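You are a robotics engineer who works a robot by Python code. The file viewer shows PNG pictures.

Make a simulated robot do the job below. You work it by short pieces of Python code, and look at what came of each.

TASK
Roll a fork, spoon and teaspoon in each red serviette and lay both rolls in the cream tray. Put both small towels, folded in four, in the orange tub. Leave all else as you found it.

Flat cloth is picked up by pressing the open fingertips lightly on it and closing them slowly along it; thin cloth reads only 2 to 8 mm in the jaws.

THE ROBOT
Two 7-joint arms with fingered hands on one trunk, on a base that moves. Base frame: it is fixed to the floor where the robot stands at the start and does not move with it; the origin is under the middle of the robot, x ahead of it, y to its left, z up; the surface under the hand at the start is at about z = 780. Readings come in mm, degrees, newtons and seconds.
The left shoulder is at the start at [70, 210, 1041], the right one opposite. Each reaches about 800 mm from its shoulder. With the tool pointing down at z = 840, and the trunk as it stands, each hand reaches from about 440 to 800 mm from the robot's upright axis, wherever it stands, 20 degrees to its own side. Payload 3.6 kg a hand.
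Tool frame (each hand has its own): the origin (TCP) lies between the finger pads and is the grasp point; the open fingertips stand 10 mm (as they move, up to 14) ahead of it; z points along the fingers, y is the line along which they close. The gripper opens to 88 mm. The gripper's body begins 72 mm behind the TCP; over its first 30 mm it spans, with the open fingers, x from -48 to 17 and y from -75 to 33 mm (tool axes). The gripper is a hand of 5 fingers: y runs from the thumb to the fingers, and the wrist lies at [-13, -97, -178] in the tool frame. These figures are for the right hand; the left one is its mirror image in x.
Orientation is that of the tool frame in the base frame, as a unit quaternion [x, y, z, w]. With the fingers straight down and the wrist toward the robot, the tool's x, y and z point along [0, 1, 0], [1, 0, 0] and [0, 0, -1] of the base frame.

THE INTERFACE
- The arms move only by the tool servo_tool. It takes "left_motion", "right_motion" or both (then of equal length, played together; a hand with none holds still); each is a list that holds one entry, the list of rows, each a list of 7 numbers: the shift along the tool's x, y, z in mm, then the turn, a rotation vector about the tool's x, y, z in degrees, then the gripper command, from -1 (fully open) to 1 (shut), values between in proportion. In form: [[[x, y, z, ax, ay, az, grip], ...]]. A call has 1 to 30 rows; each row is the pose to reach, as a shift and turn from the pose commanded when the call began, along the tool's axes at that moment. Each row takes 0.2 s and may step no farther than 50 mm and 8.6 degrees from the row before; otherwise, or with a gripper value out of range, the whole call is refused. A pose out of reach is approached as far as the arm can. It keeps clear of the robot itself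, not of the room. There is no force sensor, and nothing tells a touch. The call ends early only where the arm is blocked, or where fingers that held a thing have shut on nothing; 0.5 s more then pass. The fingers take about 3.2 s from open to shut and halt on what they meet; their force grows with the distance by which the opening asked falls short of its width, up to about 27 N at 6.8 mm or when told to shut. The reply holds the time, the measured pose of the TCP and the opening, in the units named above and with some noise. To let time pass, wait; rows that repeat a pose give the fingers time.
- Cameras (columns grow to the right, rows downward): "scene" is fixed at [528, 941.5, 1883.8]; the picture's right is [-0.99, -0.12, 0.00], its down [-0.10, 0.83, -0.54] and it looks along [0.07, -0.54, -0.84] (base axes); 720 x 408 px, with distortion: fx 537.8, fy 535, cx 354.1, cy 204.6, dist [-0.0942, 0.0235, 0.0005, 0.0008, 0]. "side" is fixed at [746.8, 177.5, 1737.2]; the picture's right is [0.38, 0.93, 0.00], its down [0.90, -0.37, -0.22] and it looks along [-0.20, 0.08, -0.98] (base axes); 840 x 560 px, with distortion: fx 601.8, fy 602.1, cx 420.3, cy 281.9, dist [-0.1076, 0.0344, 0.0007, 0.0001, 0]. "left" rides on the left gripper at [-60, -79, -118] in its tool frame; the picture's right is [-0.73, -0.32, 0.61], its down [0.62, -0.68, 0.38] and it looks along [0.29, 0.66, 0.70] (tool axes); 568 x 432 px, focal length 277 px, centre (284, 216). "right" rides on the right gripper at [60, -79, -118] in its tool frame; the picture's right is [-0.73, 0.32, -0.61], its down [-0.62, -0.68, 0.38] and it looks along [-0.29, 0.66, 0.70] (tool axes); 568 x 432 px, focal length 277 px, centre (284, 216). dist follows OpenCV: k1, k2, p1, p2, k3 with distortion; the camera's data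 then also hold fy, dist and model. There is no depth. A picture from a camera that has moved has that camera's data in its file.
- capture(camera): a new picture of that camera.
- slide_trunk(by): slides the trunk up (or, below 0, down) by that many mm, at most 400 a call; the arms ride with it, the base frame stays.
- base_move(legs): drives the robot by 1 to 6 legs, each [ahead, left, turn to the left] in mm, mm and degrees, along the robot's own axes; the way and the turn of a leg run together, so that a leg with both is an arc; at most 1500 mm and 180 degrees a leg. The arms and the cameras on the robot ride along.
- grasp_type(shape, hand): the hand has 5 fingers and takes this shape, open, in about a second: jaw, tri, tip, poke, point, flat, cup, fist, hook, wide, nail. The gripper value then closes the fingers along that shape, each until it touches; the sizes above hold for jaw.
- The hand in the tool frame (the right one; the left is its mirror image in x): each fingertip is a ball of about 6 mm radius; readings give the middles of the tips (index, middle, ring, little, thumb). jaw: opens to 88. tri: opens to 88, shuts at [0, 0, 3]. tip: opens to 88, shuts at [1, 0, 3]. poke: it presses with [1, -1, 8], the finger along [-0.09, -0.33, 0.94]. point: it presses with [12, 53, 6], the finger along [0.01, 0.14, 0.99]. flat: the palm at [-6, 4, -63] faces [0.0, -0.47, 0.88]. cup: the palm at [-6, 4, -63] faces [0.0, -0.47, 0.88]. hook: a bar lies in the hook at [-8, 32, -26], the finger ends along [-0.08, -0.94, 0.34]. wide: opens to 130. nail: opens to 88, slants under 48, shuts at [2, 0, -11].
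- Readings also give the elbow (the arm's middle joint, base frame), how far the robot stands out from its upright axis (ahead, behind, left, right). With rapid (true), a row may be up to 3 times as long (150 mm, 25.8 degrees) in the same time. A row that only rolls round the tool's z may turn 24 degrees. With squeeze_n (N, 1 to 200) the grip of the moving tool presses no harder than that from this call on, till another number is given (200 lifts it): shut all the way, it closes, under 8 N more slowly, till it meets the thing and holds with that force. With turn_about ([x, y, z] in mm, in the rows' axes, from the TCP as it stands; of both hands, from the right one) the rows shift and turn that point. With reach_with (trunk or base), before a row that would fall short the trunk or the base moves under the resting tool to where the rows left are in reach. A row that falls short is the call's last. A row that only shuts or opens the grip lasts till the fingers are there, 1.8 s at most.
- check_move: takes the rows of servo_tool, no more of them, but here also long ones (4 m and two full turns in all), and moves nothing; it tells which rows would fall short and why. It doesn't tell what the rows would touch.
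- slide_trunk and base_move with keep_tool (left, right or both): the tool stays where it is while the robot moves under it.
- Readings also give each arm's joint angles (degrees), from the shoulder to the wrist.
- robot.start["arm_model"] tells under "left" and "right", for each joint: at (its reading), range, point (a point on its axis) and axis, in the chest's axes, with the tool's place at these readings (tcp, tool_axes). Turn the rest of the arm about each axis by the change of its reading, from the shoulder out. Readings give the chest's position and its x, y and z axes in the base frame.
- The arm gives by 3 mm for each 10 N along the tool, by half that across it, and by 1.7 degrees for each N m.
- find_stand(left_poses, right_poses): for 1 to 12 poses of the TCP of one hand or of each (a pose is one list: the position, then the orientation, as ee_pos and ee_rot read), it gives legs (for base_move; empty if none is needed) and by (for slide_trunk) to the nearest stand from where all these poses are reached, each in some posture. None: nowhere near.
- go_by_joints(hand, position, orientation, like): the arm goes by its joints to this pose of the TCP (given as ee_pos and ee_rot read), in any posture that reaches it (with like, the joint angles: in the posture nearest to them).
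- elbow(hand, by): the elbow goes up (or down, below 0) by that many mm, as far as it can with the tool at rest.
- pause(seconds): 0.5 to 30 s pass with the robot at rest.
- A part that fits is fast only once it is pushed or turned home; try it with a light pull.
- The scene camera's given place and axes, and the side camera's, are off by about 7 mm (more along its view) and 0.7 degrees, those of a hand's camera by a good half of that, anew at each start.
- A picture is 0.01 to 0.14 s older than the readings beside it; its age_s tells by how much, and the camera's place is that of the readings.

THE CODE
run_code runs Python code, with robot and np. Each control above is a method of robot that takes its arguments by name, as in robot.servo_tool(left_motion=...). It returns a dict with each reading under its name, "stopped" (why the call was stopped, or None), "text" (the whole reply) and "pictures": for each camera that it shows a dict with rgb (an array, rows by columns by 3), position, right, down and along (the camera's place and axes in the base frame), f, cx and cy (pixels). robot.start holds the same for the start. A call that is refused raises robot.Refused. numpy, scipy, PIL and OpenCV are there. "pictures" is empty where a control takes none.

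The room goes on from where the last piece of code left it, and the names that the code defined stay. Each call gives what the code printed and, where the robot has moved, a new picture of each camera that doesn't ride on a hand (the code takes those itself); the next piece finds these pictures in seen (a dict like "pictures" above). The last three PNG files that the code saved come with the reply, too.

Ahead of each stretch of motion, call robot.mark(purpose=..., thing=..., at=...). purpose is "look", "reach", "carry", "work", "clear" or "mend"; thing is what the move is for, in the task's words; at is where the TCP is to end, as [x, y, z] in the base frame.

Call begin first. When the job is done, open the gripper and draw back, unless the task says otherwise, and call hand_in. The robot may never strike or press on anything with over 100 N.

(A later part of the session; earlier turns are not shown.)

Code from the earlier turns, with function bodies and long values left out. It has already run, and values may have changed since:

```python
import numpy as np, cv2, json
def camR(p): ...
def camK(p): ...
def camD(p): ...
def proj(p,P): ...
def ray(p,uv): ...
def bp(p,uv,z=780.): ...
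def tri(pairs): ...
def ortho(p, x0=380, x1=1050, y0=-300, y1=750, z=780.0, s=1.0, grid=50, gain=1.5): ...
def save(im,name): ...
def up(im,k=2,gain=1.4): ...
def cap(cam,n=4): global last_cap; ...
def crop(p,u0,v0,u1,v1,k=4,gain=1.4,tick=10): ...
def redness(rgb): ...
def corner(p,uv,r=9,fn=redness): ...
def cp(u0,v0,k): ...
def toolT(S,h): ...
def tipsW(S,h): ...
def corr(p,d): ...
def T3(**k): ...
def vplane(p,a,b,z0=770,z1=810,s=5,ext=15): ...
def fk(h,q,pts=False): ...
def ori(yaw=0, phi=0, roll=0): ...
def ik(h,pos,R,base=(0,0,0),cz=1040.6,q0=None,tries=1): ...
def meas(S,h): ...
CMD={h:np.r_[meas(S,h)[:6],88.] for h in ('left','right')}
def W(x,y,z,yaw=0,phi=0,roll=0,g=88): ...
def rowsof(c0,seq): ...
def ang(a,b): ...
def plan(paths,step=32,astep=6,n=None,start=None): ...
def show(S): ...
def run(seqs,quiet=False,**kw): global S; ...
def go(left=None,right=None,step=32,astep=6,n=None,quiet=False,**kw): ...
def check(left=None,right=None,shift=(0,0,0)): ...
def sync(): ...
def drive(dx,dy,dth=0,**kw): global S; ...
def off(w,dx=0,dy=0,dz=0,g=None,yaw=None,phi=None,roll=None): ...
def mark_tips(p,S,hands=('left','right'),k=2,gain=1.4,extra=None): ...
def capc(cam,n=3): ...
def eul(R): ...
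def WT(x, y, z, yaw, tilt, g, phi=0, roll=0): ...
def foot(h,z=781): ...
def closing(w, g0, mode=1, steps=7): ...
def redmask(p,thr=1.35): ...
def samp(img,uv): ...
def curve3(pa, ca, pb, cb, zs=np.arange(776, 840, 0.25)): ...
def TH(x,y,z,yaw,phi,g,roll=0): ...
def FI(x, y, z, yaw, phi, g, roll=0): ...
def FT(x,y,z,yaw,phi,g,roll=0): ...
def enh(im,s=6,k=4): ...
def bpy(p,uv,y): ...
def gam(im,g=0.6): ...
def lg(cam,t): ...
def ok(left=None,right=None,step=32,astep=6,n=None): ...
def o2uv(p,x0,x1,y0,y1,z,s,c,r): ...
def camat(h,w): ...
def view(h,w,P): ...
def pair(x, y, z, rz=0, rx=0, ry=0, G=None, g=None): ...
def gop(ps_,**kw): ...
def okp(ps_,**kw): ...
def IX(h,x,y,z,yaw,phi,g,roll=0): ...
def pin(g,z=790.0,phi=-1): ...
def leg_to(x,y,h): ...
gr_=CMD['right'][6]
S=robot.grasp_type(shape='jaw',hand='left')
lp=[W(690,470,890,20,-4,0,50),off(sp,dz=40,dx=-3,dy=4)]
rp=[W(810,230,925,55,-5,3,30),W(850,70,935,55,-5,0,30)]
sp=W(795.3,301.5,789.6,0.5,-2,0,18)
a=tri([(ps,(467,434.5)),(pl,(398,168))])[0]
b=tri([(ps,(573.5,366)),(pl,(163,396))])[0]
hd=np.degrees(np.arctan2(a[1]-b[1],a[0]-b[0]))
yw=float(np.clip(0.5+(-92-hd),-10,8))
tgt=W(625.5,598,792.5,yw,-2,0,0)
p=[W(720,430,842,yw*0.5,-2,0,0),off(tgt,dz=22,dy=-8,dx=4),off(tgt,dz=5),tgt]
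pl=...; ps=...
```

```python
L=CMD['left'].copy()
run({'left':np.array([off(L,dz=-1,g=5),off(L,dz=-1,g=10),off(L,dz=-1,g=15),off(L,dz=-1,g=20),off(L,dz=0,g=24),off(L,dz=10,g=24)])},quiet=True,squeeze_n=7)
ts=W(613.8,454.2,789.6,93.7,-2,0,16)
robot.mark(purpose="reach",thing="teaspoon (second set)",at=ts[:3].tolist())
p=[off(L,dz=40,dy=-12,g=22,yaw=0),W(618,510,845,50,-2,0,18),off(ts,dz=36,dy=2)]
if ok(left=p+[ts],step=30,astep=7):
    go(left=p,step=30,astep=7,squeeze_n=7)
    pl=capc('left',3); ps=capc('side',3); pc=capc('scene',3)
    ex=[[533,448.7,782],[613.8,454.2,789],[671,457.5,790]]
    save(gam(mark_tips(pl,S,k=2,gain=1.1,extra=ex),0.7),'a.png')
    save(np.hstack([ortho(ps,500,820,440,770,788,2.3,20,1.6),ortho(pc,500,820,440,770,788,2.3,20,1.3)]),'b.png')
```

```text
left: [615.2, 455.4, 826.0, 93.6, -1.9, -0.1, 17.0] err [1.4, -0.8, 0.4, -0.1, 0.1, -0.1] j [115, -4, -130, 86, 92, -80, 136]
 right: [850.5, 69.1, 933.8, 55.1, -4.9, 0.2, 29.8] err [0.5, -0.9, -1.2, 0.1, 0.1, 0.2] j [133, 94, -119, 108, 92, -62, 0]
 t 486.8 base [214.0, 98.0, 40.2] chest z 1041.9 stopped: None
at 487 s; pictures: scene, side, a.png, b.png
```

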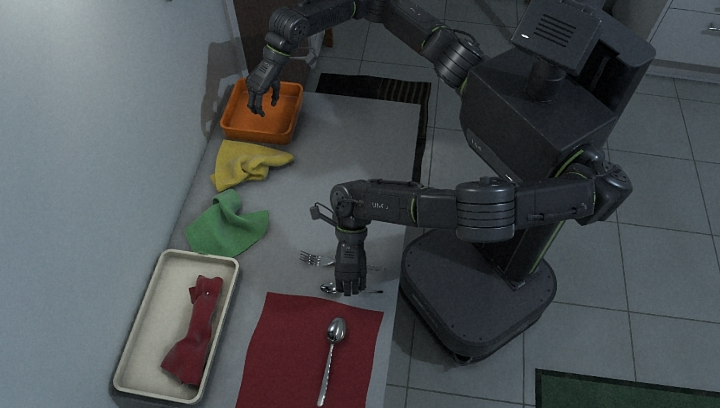

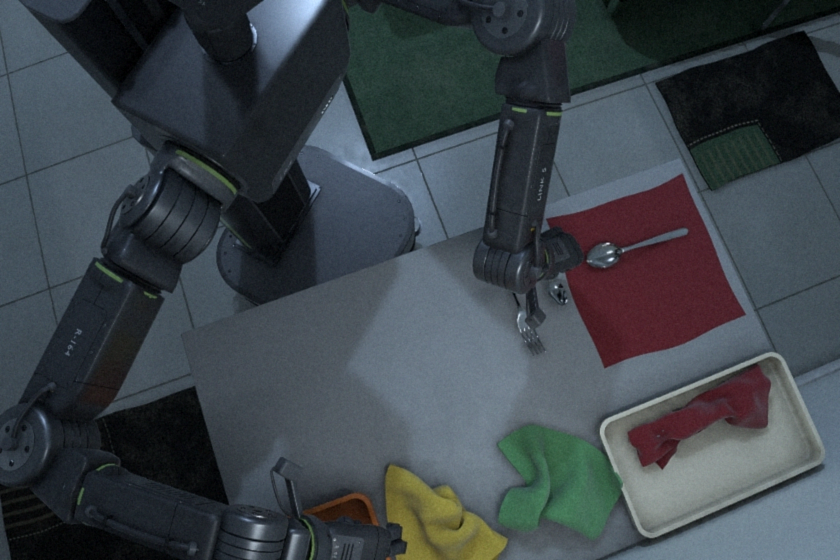

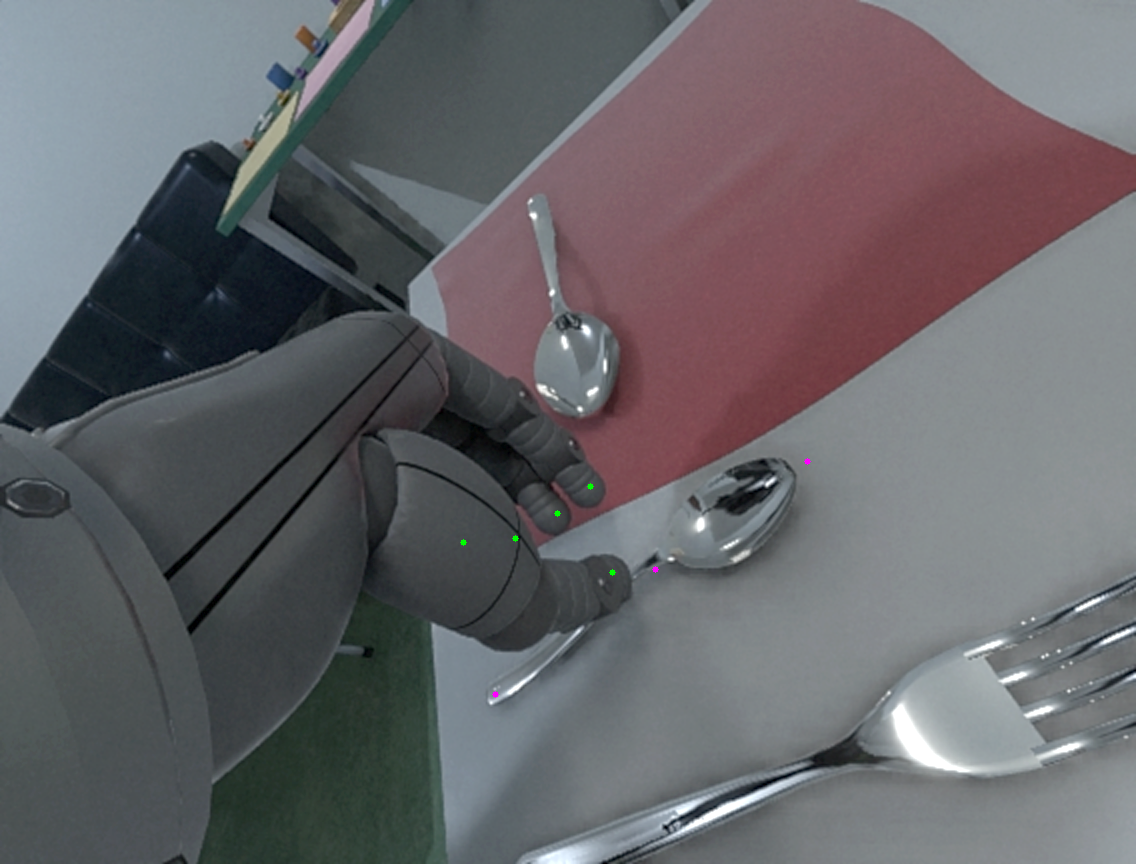

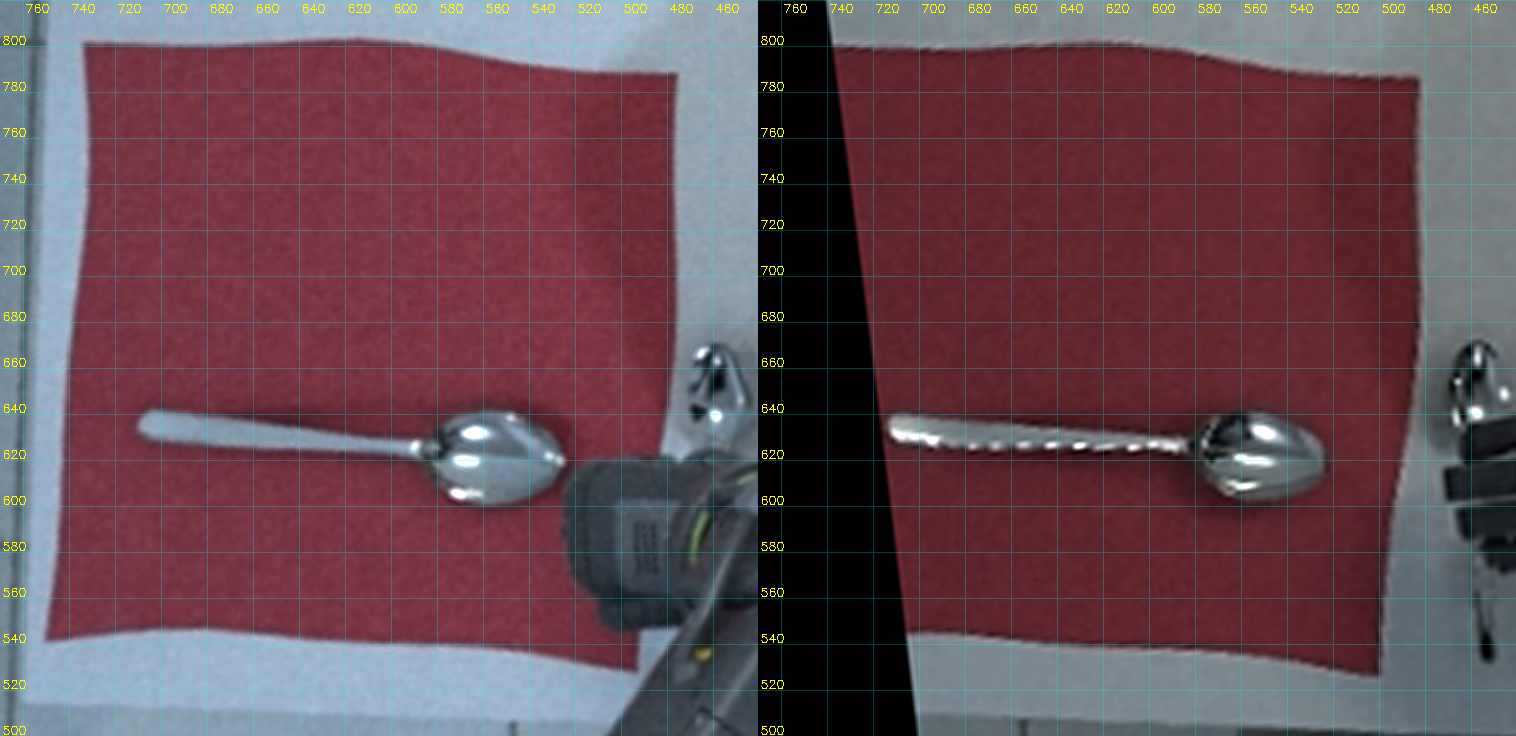

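```python
e=bp(pl,(244.5,351.5),782)[0]; n=bp(pl,(327.5,280.5),789.5)[0]; t=bp(pl,(397,232),791)[0]; print(e,n,t)
u=(t-e)[:2]/np.linalg.norm((t-e)[:2]); gp=e[:2]+81*u; print(gp,np.degrees(np.arctan2(u[1],u[0])))
gp=(gp+np.array([613.8,454.2]))/2-np.array([1.2,-0.7])
ts=W(gp[0],gp[1],789.5,93.7,-2,0,16)
go(left=[off(ts,dz=9),ts],step=[14,4.5],quiet=True,squeeze_n=7)
run({'left':np.array([off(ts,g=g) for g in (11,6,0,0,0,0,0,0,0,0)])},squeeze_n=7)
print(S['left_fingertips'])
robot.mark(purpose="carry",thing="teaspoon (second set)",at=[624,583,813])
p=[off(ts,dz=14,g=0,roll=-4),off(ts,dz=26,dy=2,g=0,yaw=86,roll=-22),off(ts,dz=38,dy=8,dx=2,g=0,yaw=74,roll=-36)]
if ok(left=p,step=5,astep=5):
    go(left=p,step=[4,5,6],astep=5)
pl=capc('left',2); ps=capc('side',3); pc=capc('scene',3)
save(gam(mark_tips(pl,S,k=2,gain=1.1),0.7),'a.png'); print(S['left_fingertips'])
```

```text
[529.50273877 446.50544725 782.        ] [615.25219726 455.95981757 789.5       ] [667.51194126 458.08246538 791.        ]
[610.21924228 453.2764191 ] 4.795078332670499
 left: [611.2, 454.0, 789.8, 93.4, -1.9, -0.1, 0.0] err [0.4, -0.4, 0.3, -0.3, 0.1, -0.1] j [110, -4, -130, 86, 88, -80, 139]
 right: [850.2, 69.3, 934.0, 55.2, -4.9, 0.2, 29.8] err [0.2, -0.7, -1.0, 0.2, 0.1, 0.2] j [133, 94, -119, 108, 92, -62, 0]
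 t 491.4 base [214.0, 98.0, 40.2] chest z 1041.0 stopped: None
[[-5.4, 5.4, 3.2], [9.1, 3.6, 2.6], [23.5, 0.6, -0.3], [36.4, 2.0, -10.1], [-0.1, -1.9, 0.4]]
 left: [613.3, 461.8, 827.3, 74.0, -2.0, -35.8, 0.0] err [0.5, -0.6, -0.2, -0.0, -0.0, 0.2] j [107, 23, -124, 117, 36, -69, 162]
 right: [850.4, 69.0, 933.7, 55.2, -4.9, 0.2, 29.8] err [0.4, -1.0, -1.3, 0.2, 0.1, 0.2] j [133, 94, -119, 108, 92, -62, 0]
 t 494.3 base [214.0, 98.0, 40.2] chest z 1041.6 stopped: None
[[-5.4, 5.4, 3.2], [9.1, 3.6, 2.6], [23.5, 0.6, -0.3], [36.4, 2.0, -10.1], [-0.1, -1.9, 0.4]]
at 494 s; pictures: scene, side, a.png
```

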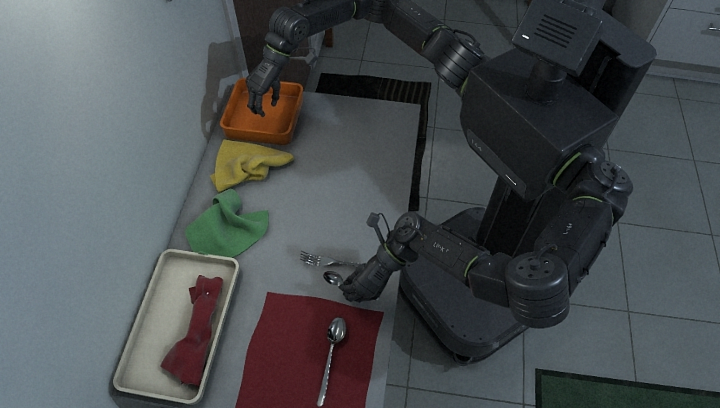

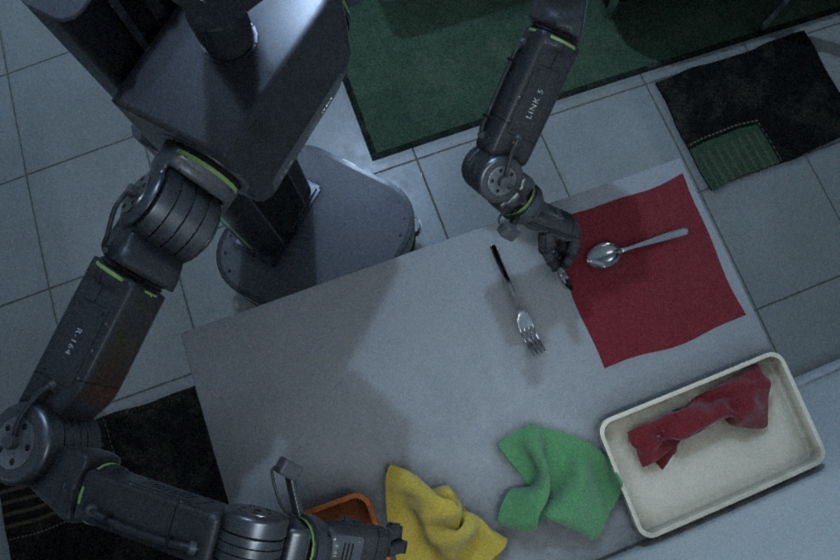

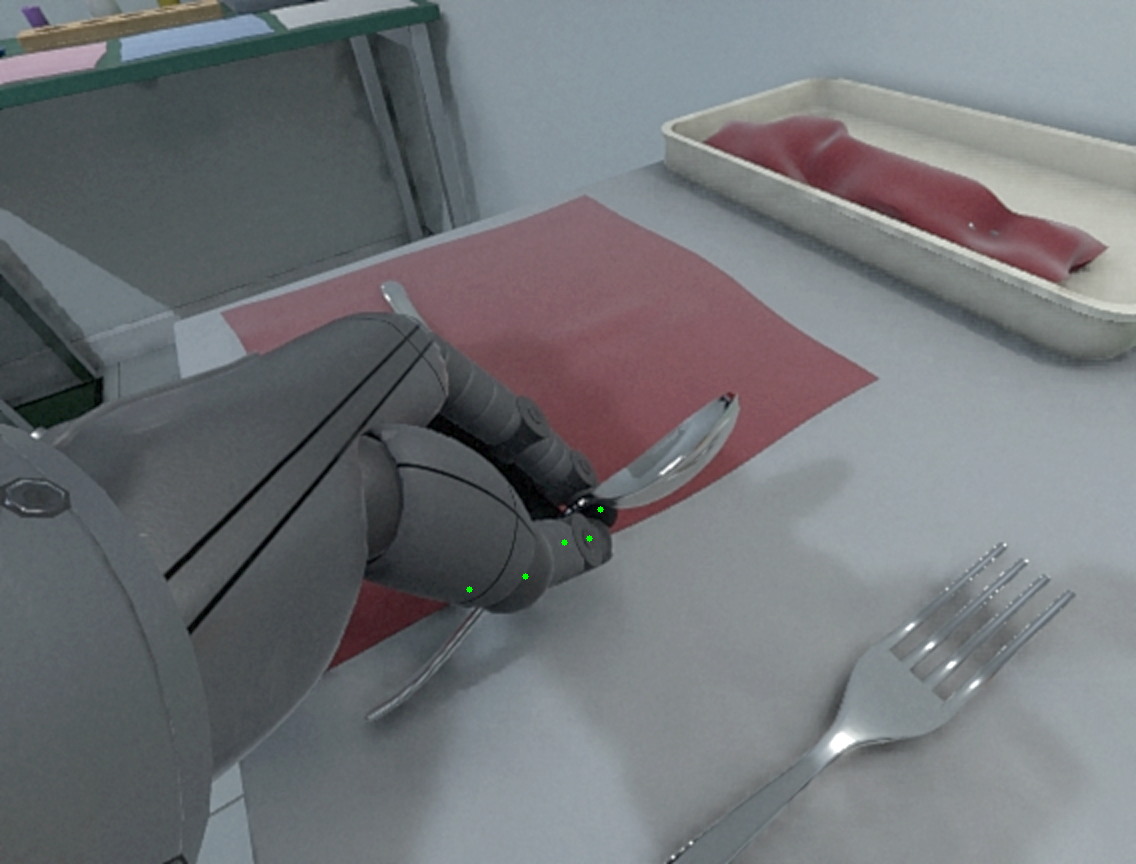

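```python
save(np.hstack([gam(crop(pc,310,250,390,315,9,1.2,5),0.7),gam(crop(ps,530,235,600,300,9,1.2,5),0.7)]),'a.png')
m=meas(S,'left'); Rm=ori(*m[3:6])
tip=tri([(pl,(367,197)),(pc,(323.5,273.5))]); print(tip, 'tool',Rm.T@(tip[0]-m[:3]))
for z in (782,786,790,795,800): 
    e=bp(pl,(184,359),z)[0]; print(z,np.round(e,1),np.linalg.norm(e-tip[0]).round(1),np.round(Rm.T@(e-m[:3]),1))
```

```text
(array([659.47585409, 456.96305156, 856.55447457]), [np.float64(0.3144398834896489), np.float64(0.3144398834895239)]) tool [-54.19276248   7.96570945   3.33493953]
782 [538. 472. 782.] 143.3 [ 87.4 -10.7  -7.7]
786 [538.8 470.  786. ] 140.4 [ 84.1 -12.3 -10.2]
790 [539.5 468.  790. ] 137.7 [ 80.8 -13.9 -12.8]
795 [540.4 465.6 795. ] 134.3 [ 76.6 -15.9 -16. ]
800 [541.3 463.1 800. ] 131.2 [ 72.4 -17.9 -19.3]
at 494 s; pictures: a.png
```

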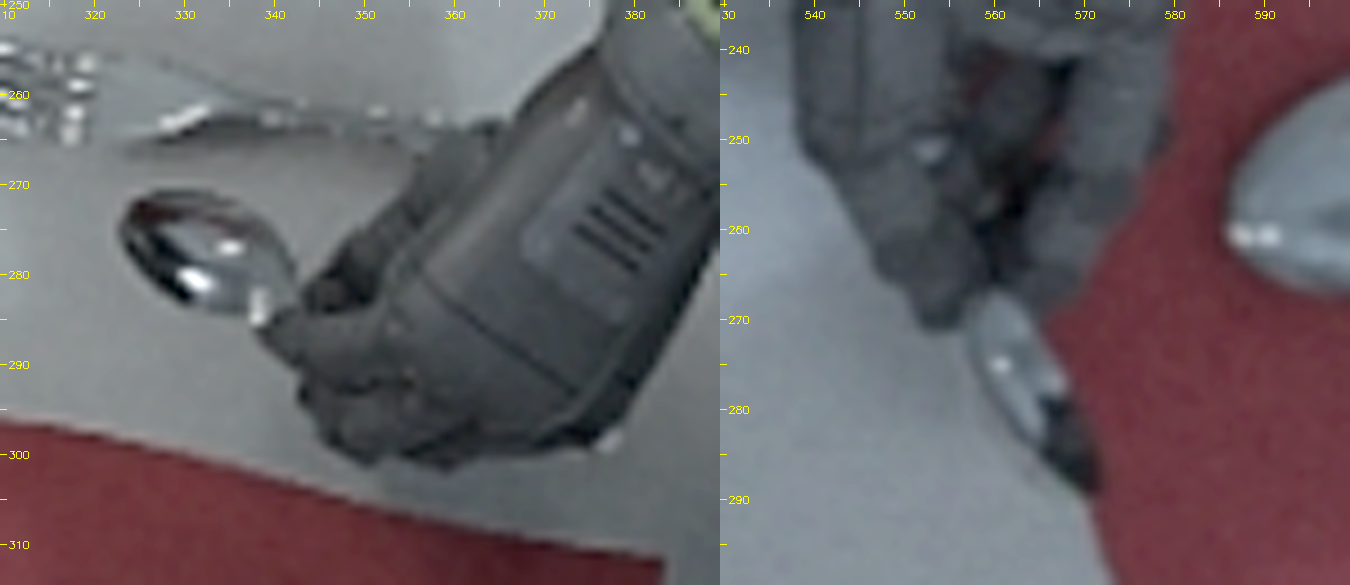

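```python
print(CMD)
ps=capc('side',1)
im=ortho(ps,480,1080,-160,790,781,1.2,50,1.0)
save(im,'a.png')
pl=capc('left',1)
save(pl['rgb'],'b.png')
```

```text
{'left': array([612.80962114, 462.43820955, 827.5       ,  74.        ,  -2.        , -36.        ,   0.        ]), 'right': array([850.,  70., 935.,  55.,  -5.,   0.,  30.])}
at 494 s; pictures: a.png, b.png
```

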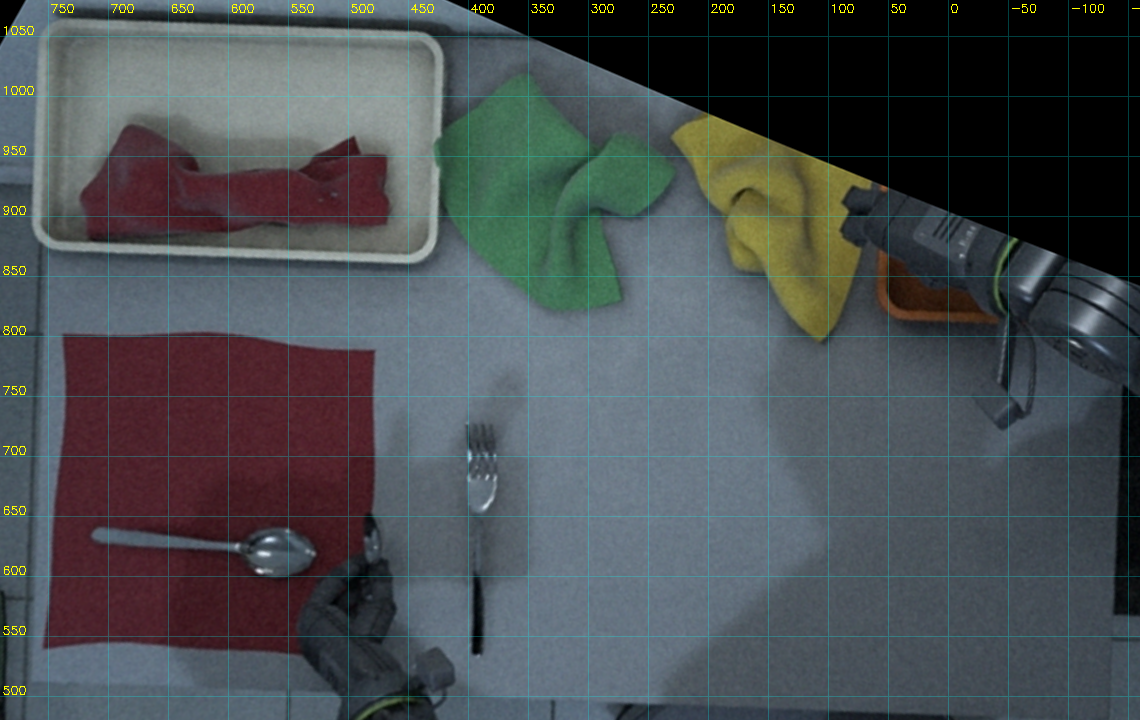

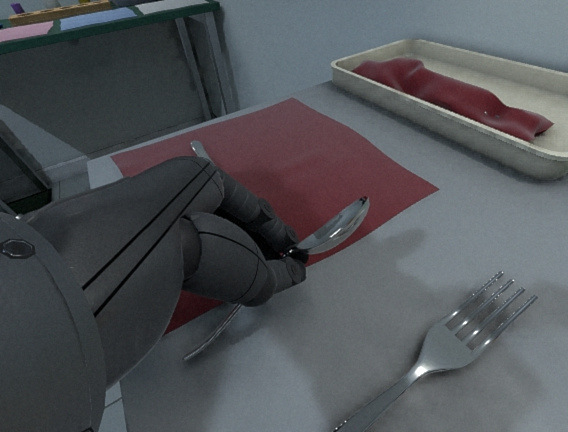

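```python
robot.mark(purpose='carry',thing='teaspoon onto the second serviette',at=[626,587,812])
path=[W(613,470,834,66,-2,-24,0),W(618,520,836,35,-2,-15,0),W(624,572,830,0,-2,-12,0),W(626,587,824,-15,-2,-11,0)]
if ok(left=path,step=12,astep=4.5):
    go(left=path,step=12,astep=4.5,squeeze_n=7)
ps=capc('side',1); pl=capc('left',1); pc=capc('scene',1)
save(ortho(ps,500,760,460,770,795,3,50,1.3),'a.png'); save(up(pl['rgb'],2,1.3),'b.png')
u=proj(pc,np.array([[625,590,800]]))[0]; save(crop(pc,int(u[0]-70),int(u[1]-60),int(u[0]+70),int(u[1]+50),6,1.4),'c.png')
print(S['left_opening'] if 'left_opening' in S else meas(S,'left'))
```

```text
left: [626.5, 586.7, 823.3, -14.7, -1.9, -10.9, 0.0] err [0.5, -0.3, -0.7, 0.3, 0.1, 0.1] j [88, 32, -97, 64, 121, -52, -30]
 right: [850.2, 69.3, 933.9, 55.1, -4.9, 0.2, 29.8] err [0.2, -0.7, -1.1, 0.1, 0.1, 0.2] j [133, 94, -119, 108, 92, -62, 0]
 t 499.6 base [214.0, 98.0, 40.2] chest z 1041.0 stopped: None
[626.5        586.7        823.3        -14.71413636  -1.9024159  -10.88739552   0.        ]
at 500 s; pictures: scene, side, a.png, b.png, c.png
```

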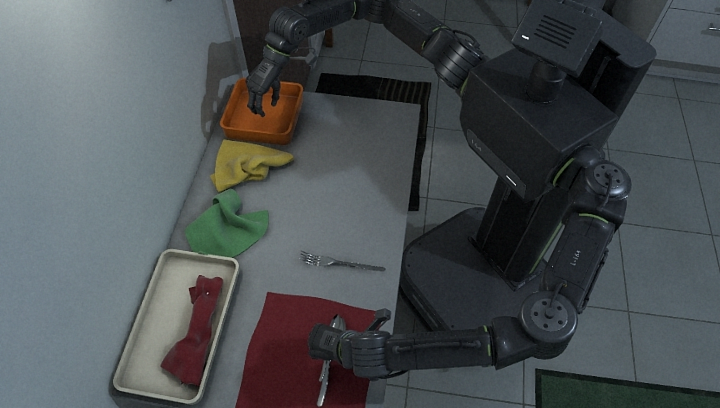

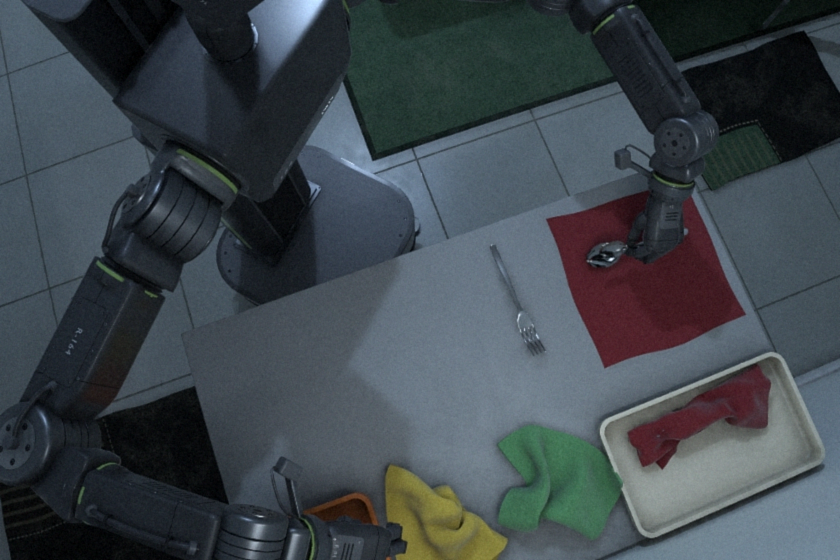

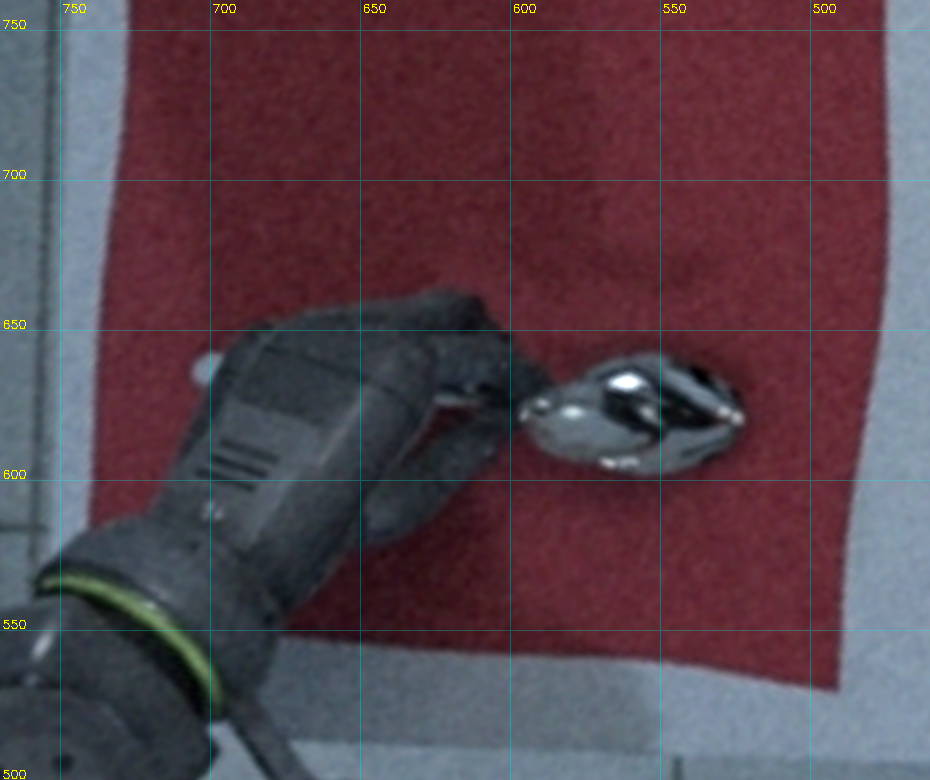

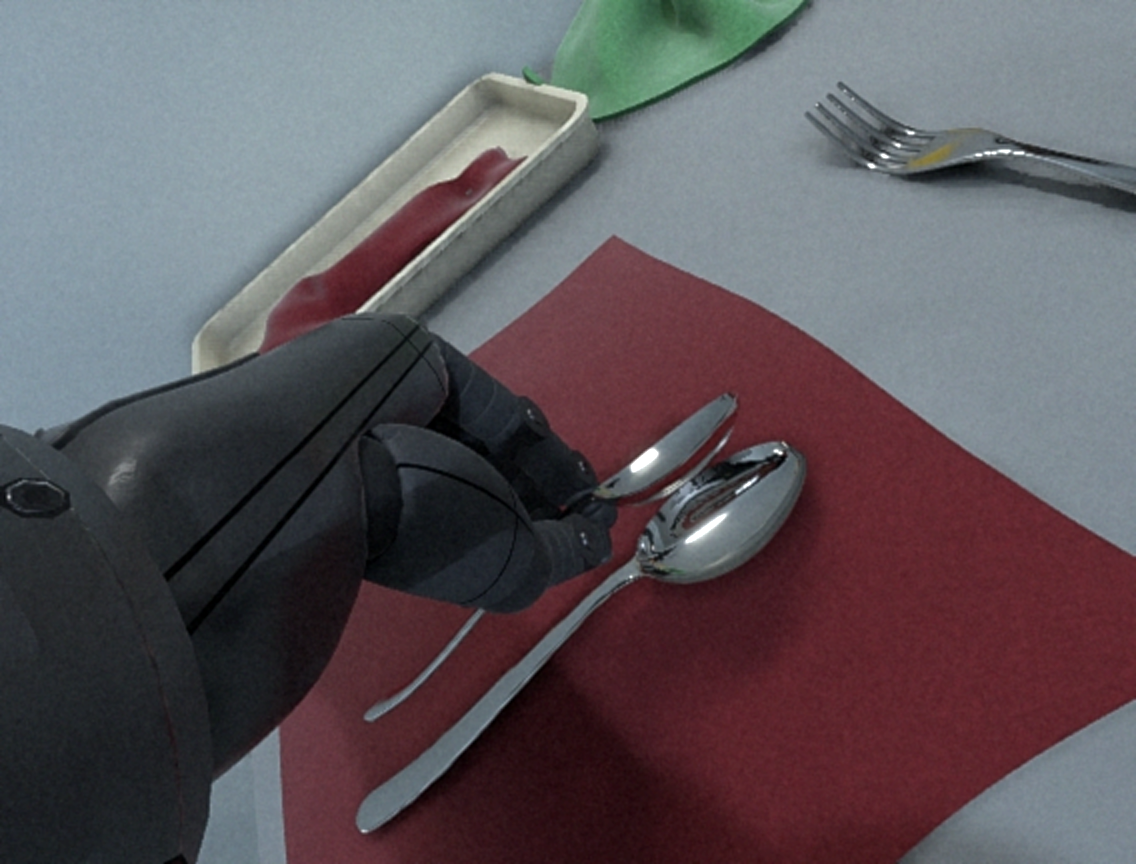

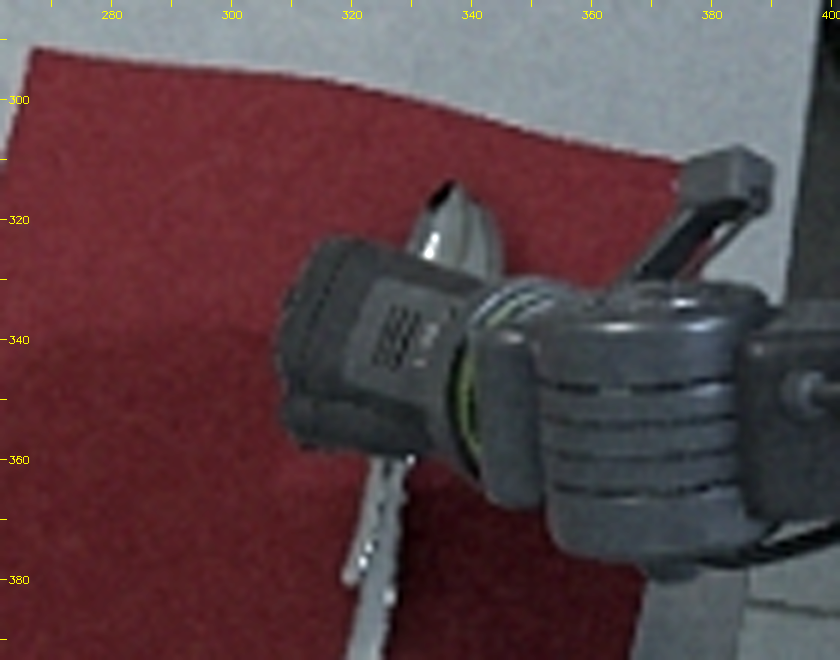

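```python
u0,v0=int(u[0]-70),int(u[1]-60)
def cs(c,r,k=6): return (u0+(c+.5)/k-.5, v0+(r+.5)/k-.5)
def hl(c,r,k=2): return ((c+.5)/k-.5,(r+.5)/k-.5)
print('tip',tri([(pl,hl(733,396)),(pc,cs(452,182))]))
print('end',tri([(pl,hl(368,717)),(pc,cs(349,584))]))
print('big tip',bp(pl,hl(785,443),792),'big end',bp(pl,hl(366,830),783), 'neck',bp(pl,hl(630,572),793))
print(tipsW(S,'left').round(1))
```

```text
tip (array([621.95160311, 531.70842282, 827.7466733 ]), [np.float64(0.4360229392382878), np.float64(0.4360229392384537)])
end (array([637.42202399, 671.30408829, 815.14135791]), [np.float64(0.298407339261326), np.float64(0.29840733926141494)])
big tip [[620.85674802 522.43917566 792.        ]] big end [[628.3624811  707.01658154 783.        ]] neck [[624.79751944 585.48289334 793.        ]]
[[630.3 579.6 821.4]
 [632.2 594.  819.1]
 [632.9 608.9 819.2]
 [637.7 622.7 826.4]
 [624.6 587.  822.9]]
at 500 s; pictures: none, as the robot has not moved
```

```python
w=W(624,587,809.5,-12.7,-2,-8,0)
go(left=[w],step=5,astep=2,squeeze_n=7)
pl=capc('left',1)
robot.mark(purpose='clear',thing='teaspoon',at=[624,587,830])
run({'left':np.array([off(w,g=8),off(w,g=8),off(w,g=13),off(w,g=18),off(w,g=24),off(w,g=30),off(w,dz=4,g=34),off(w,dz=12,g=36)])})
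pl2=capc('left',1); ps=capc('side',1)
save(up(pl['rgb'],2,1.3),'a.png');save(up(pl2['rgb'],2,1.3),'b.png');save(ortho(ps,500,760,460,770,795,3,50,1.3),'c.png')
```

```text
left: [624.6, 586.9, 808.7, -12.7, -1.8, -8.0, 0.0] err [0.6, -0.1, -0.8, 0.0, 0.2, -0.0] j [90, 33, -101, 69, 118, -46, -27]
 right: [850.3, 69.3, 933.8, 55.1, -4.8, 0.2, 29.8] err [0.3, -0.7, -1.2, 0.1, 0.2, 0.2] j [133, 94, -119, 108, 92, -62, 0]
 t 500.6 base [214.0, 98.0, 40.2] chest z 1041.9 stopped: None
 left: [624.2, 586.8, 820.7, -12.8, -1.8, -8.0, 34.3] err [0.2, -0.2, -0.8, -0.1, 0.2, -0.0] j [91, 34, -101, 69, 118, -47, -26]
 right: [850.3, 69.4, 933.8, 55.1, -4.9, 0.2, 29.8] err [0.3, -0.6, -1.2, 0.1, 0.1, 0.2] j [133, 94, -119, 108, 92, -62, 0]
 t 504.3 base [214.0, 98.0, 40.2] chest z 1041.9 stopped: None
at 504 s; pictures: scene, side, a.png, b.png, c.png
```

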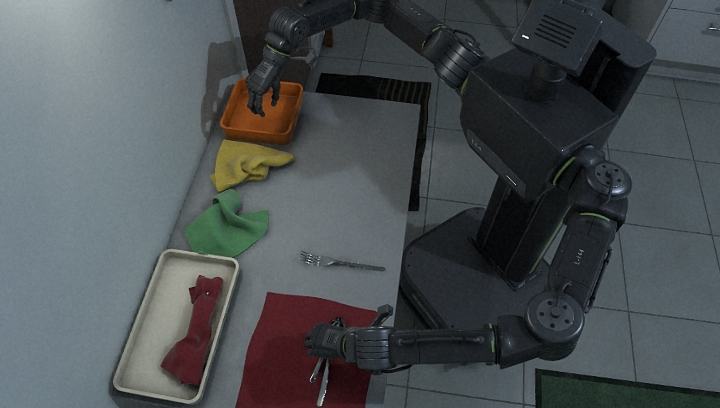

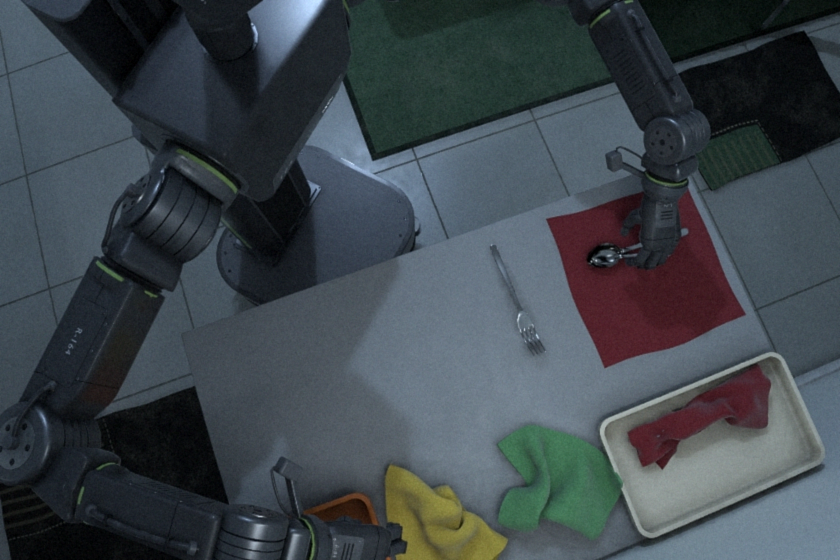

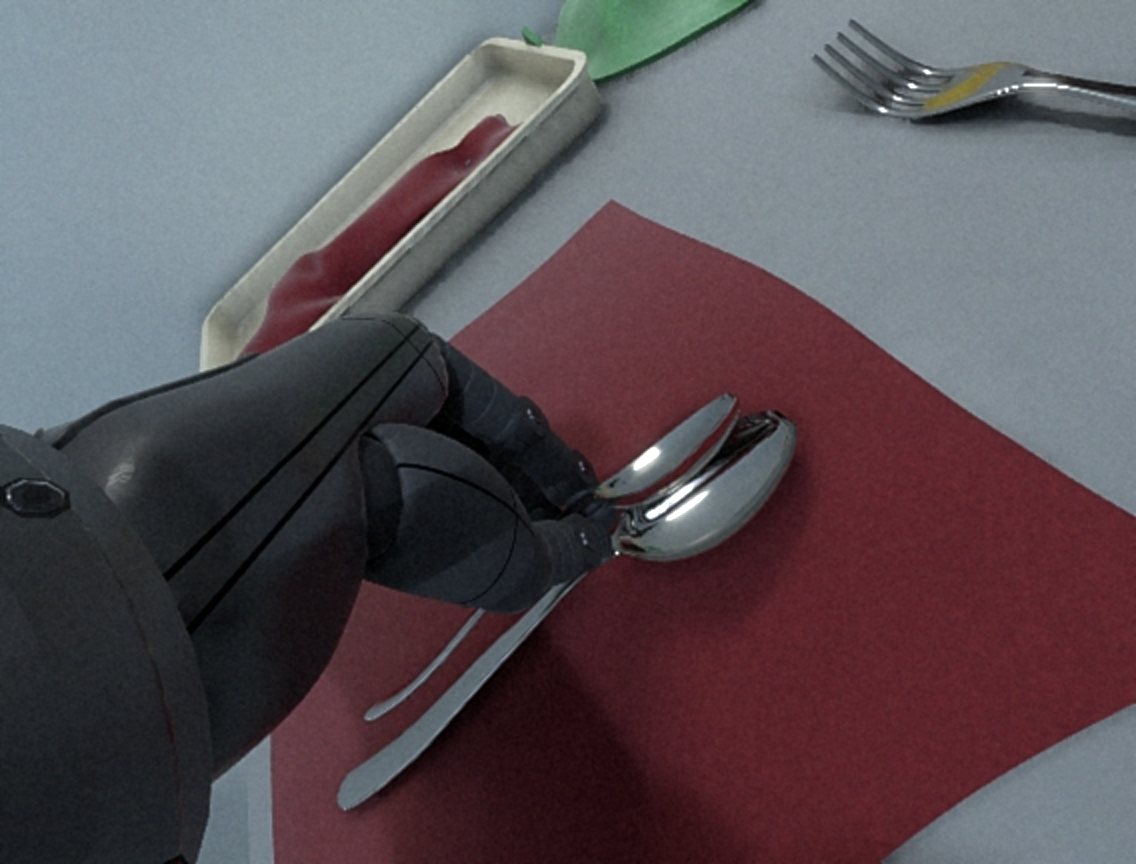

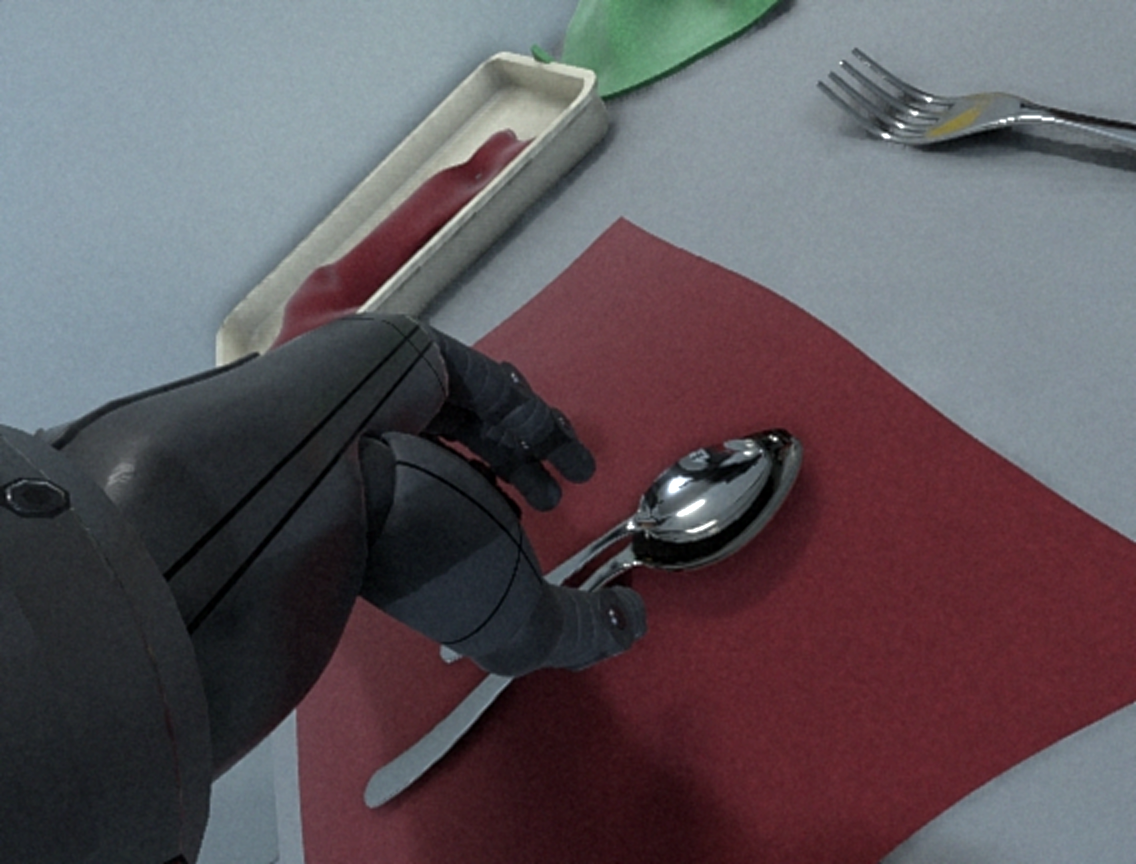

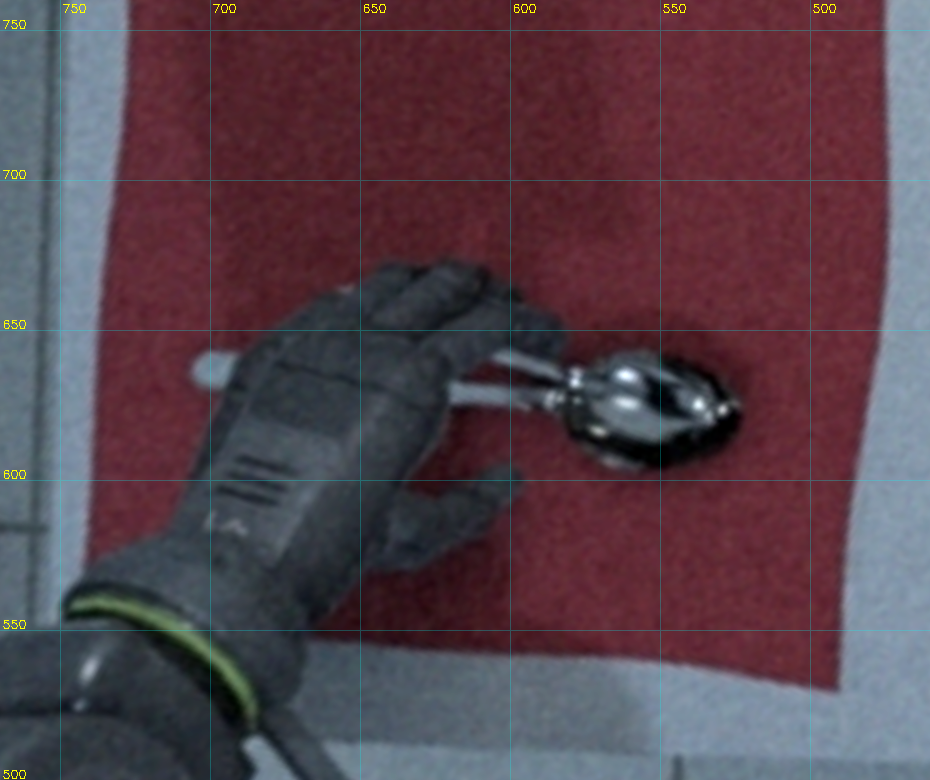

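```python
pc=capc('scene',2)
save(crop(pc,u0,v0+20,u0+140,min(v0+130,407),6,1.4),'a.png')
print(bp(pl2,hl(444,654),783), bp(pl2,hl(635,522),796), bp(pl2,hl(560,573),794), bp(pl2,hl(371,803),783),bp(pl2,hl(638,560),792))
print(u0,v0, tipsW(S,'left').round(1))
```

```text
[[655.01361786 662.22671107 783.        ]] [[631.32701593 575.30362467 796.        ]] [[638.17983161 605.39110066 794.        ]] [[630.30735235 708.15847074 783.        ]] [[623.0457506  582.65275907 792.        ]]
262 284 [[646.5 576.5 817.7]
 [650.3 589.6 815.5]
 [652.5 604.8 818.6]
 [657.7 617.3 826.2]
 [600.8 591.7 818.3]]
at 504 s; pictures: a.png
```

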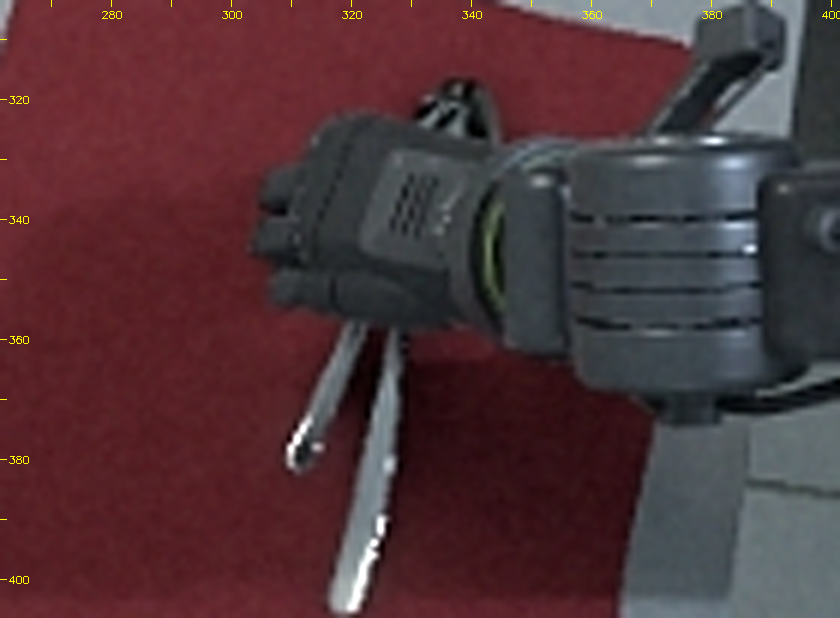

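```python
robot.mark(purpose='work',thing='teaspoon handle alongside the spoon',at=[621,627,793])
go(left=[W(641,622,812,-8,-2,-5,34),W(642,627,793.2,-7,-1,-4,34)],step=12,astep=3,quiet=True)
go(left=[W(621.5,628,793.2,-6,-1,-4,34)],step=4,quiet=True)
pl=capc('left',1)
robot.mark(purpose='clear',thing='teaspoon',at=[560,720,890])
go(left=[W(626,628,800,-6,-1,-4,34),W(620,640,840,-6,-2,-4,34),W(560,730,890,-10,-4,0,34)],step=28)
ps=capc('side',2)
save(up(pl['rgb'],2,1.3),'a.png');save(ortho(ps,500,760,350,770,788,2.7,50,1.3),'b.png')
```

```text
left: [559.9, 729.3, 890.2, -9.9, -4.2, -0.2, 34.0] err [-0.1, -0.7, 0.2, 0.1, -0.2, -0.2] j [95, 42, -96, 56, 122, -58, -44]
 right: [849.8, 69.8, 934.2, 55.1, -4.9, 0.2, 29.8] err [-0.2, -0.2, -0.8, 0.1, 0.1, 0.2] j [134, 94, -119, 108, 92, -63, 0]
 t 510.2 base [214.0, 98.0, 40.2] chest z 1037.3 stopped: None
at 510 s; pictures: scene, side, a.png, b.png
```

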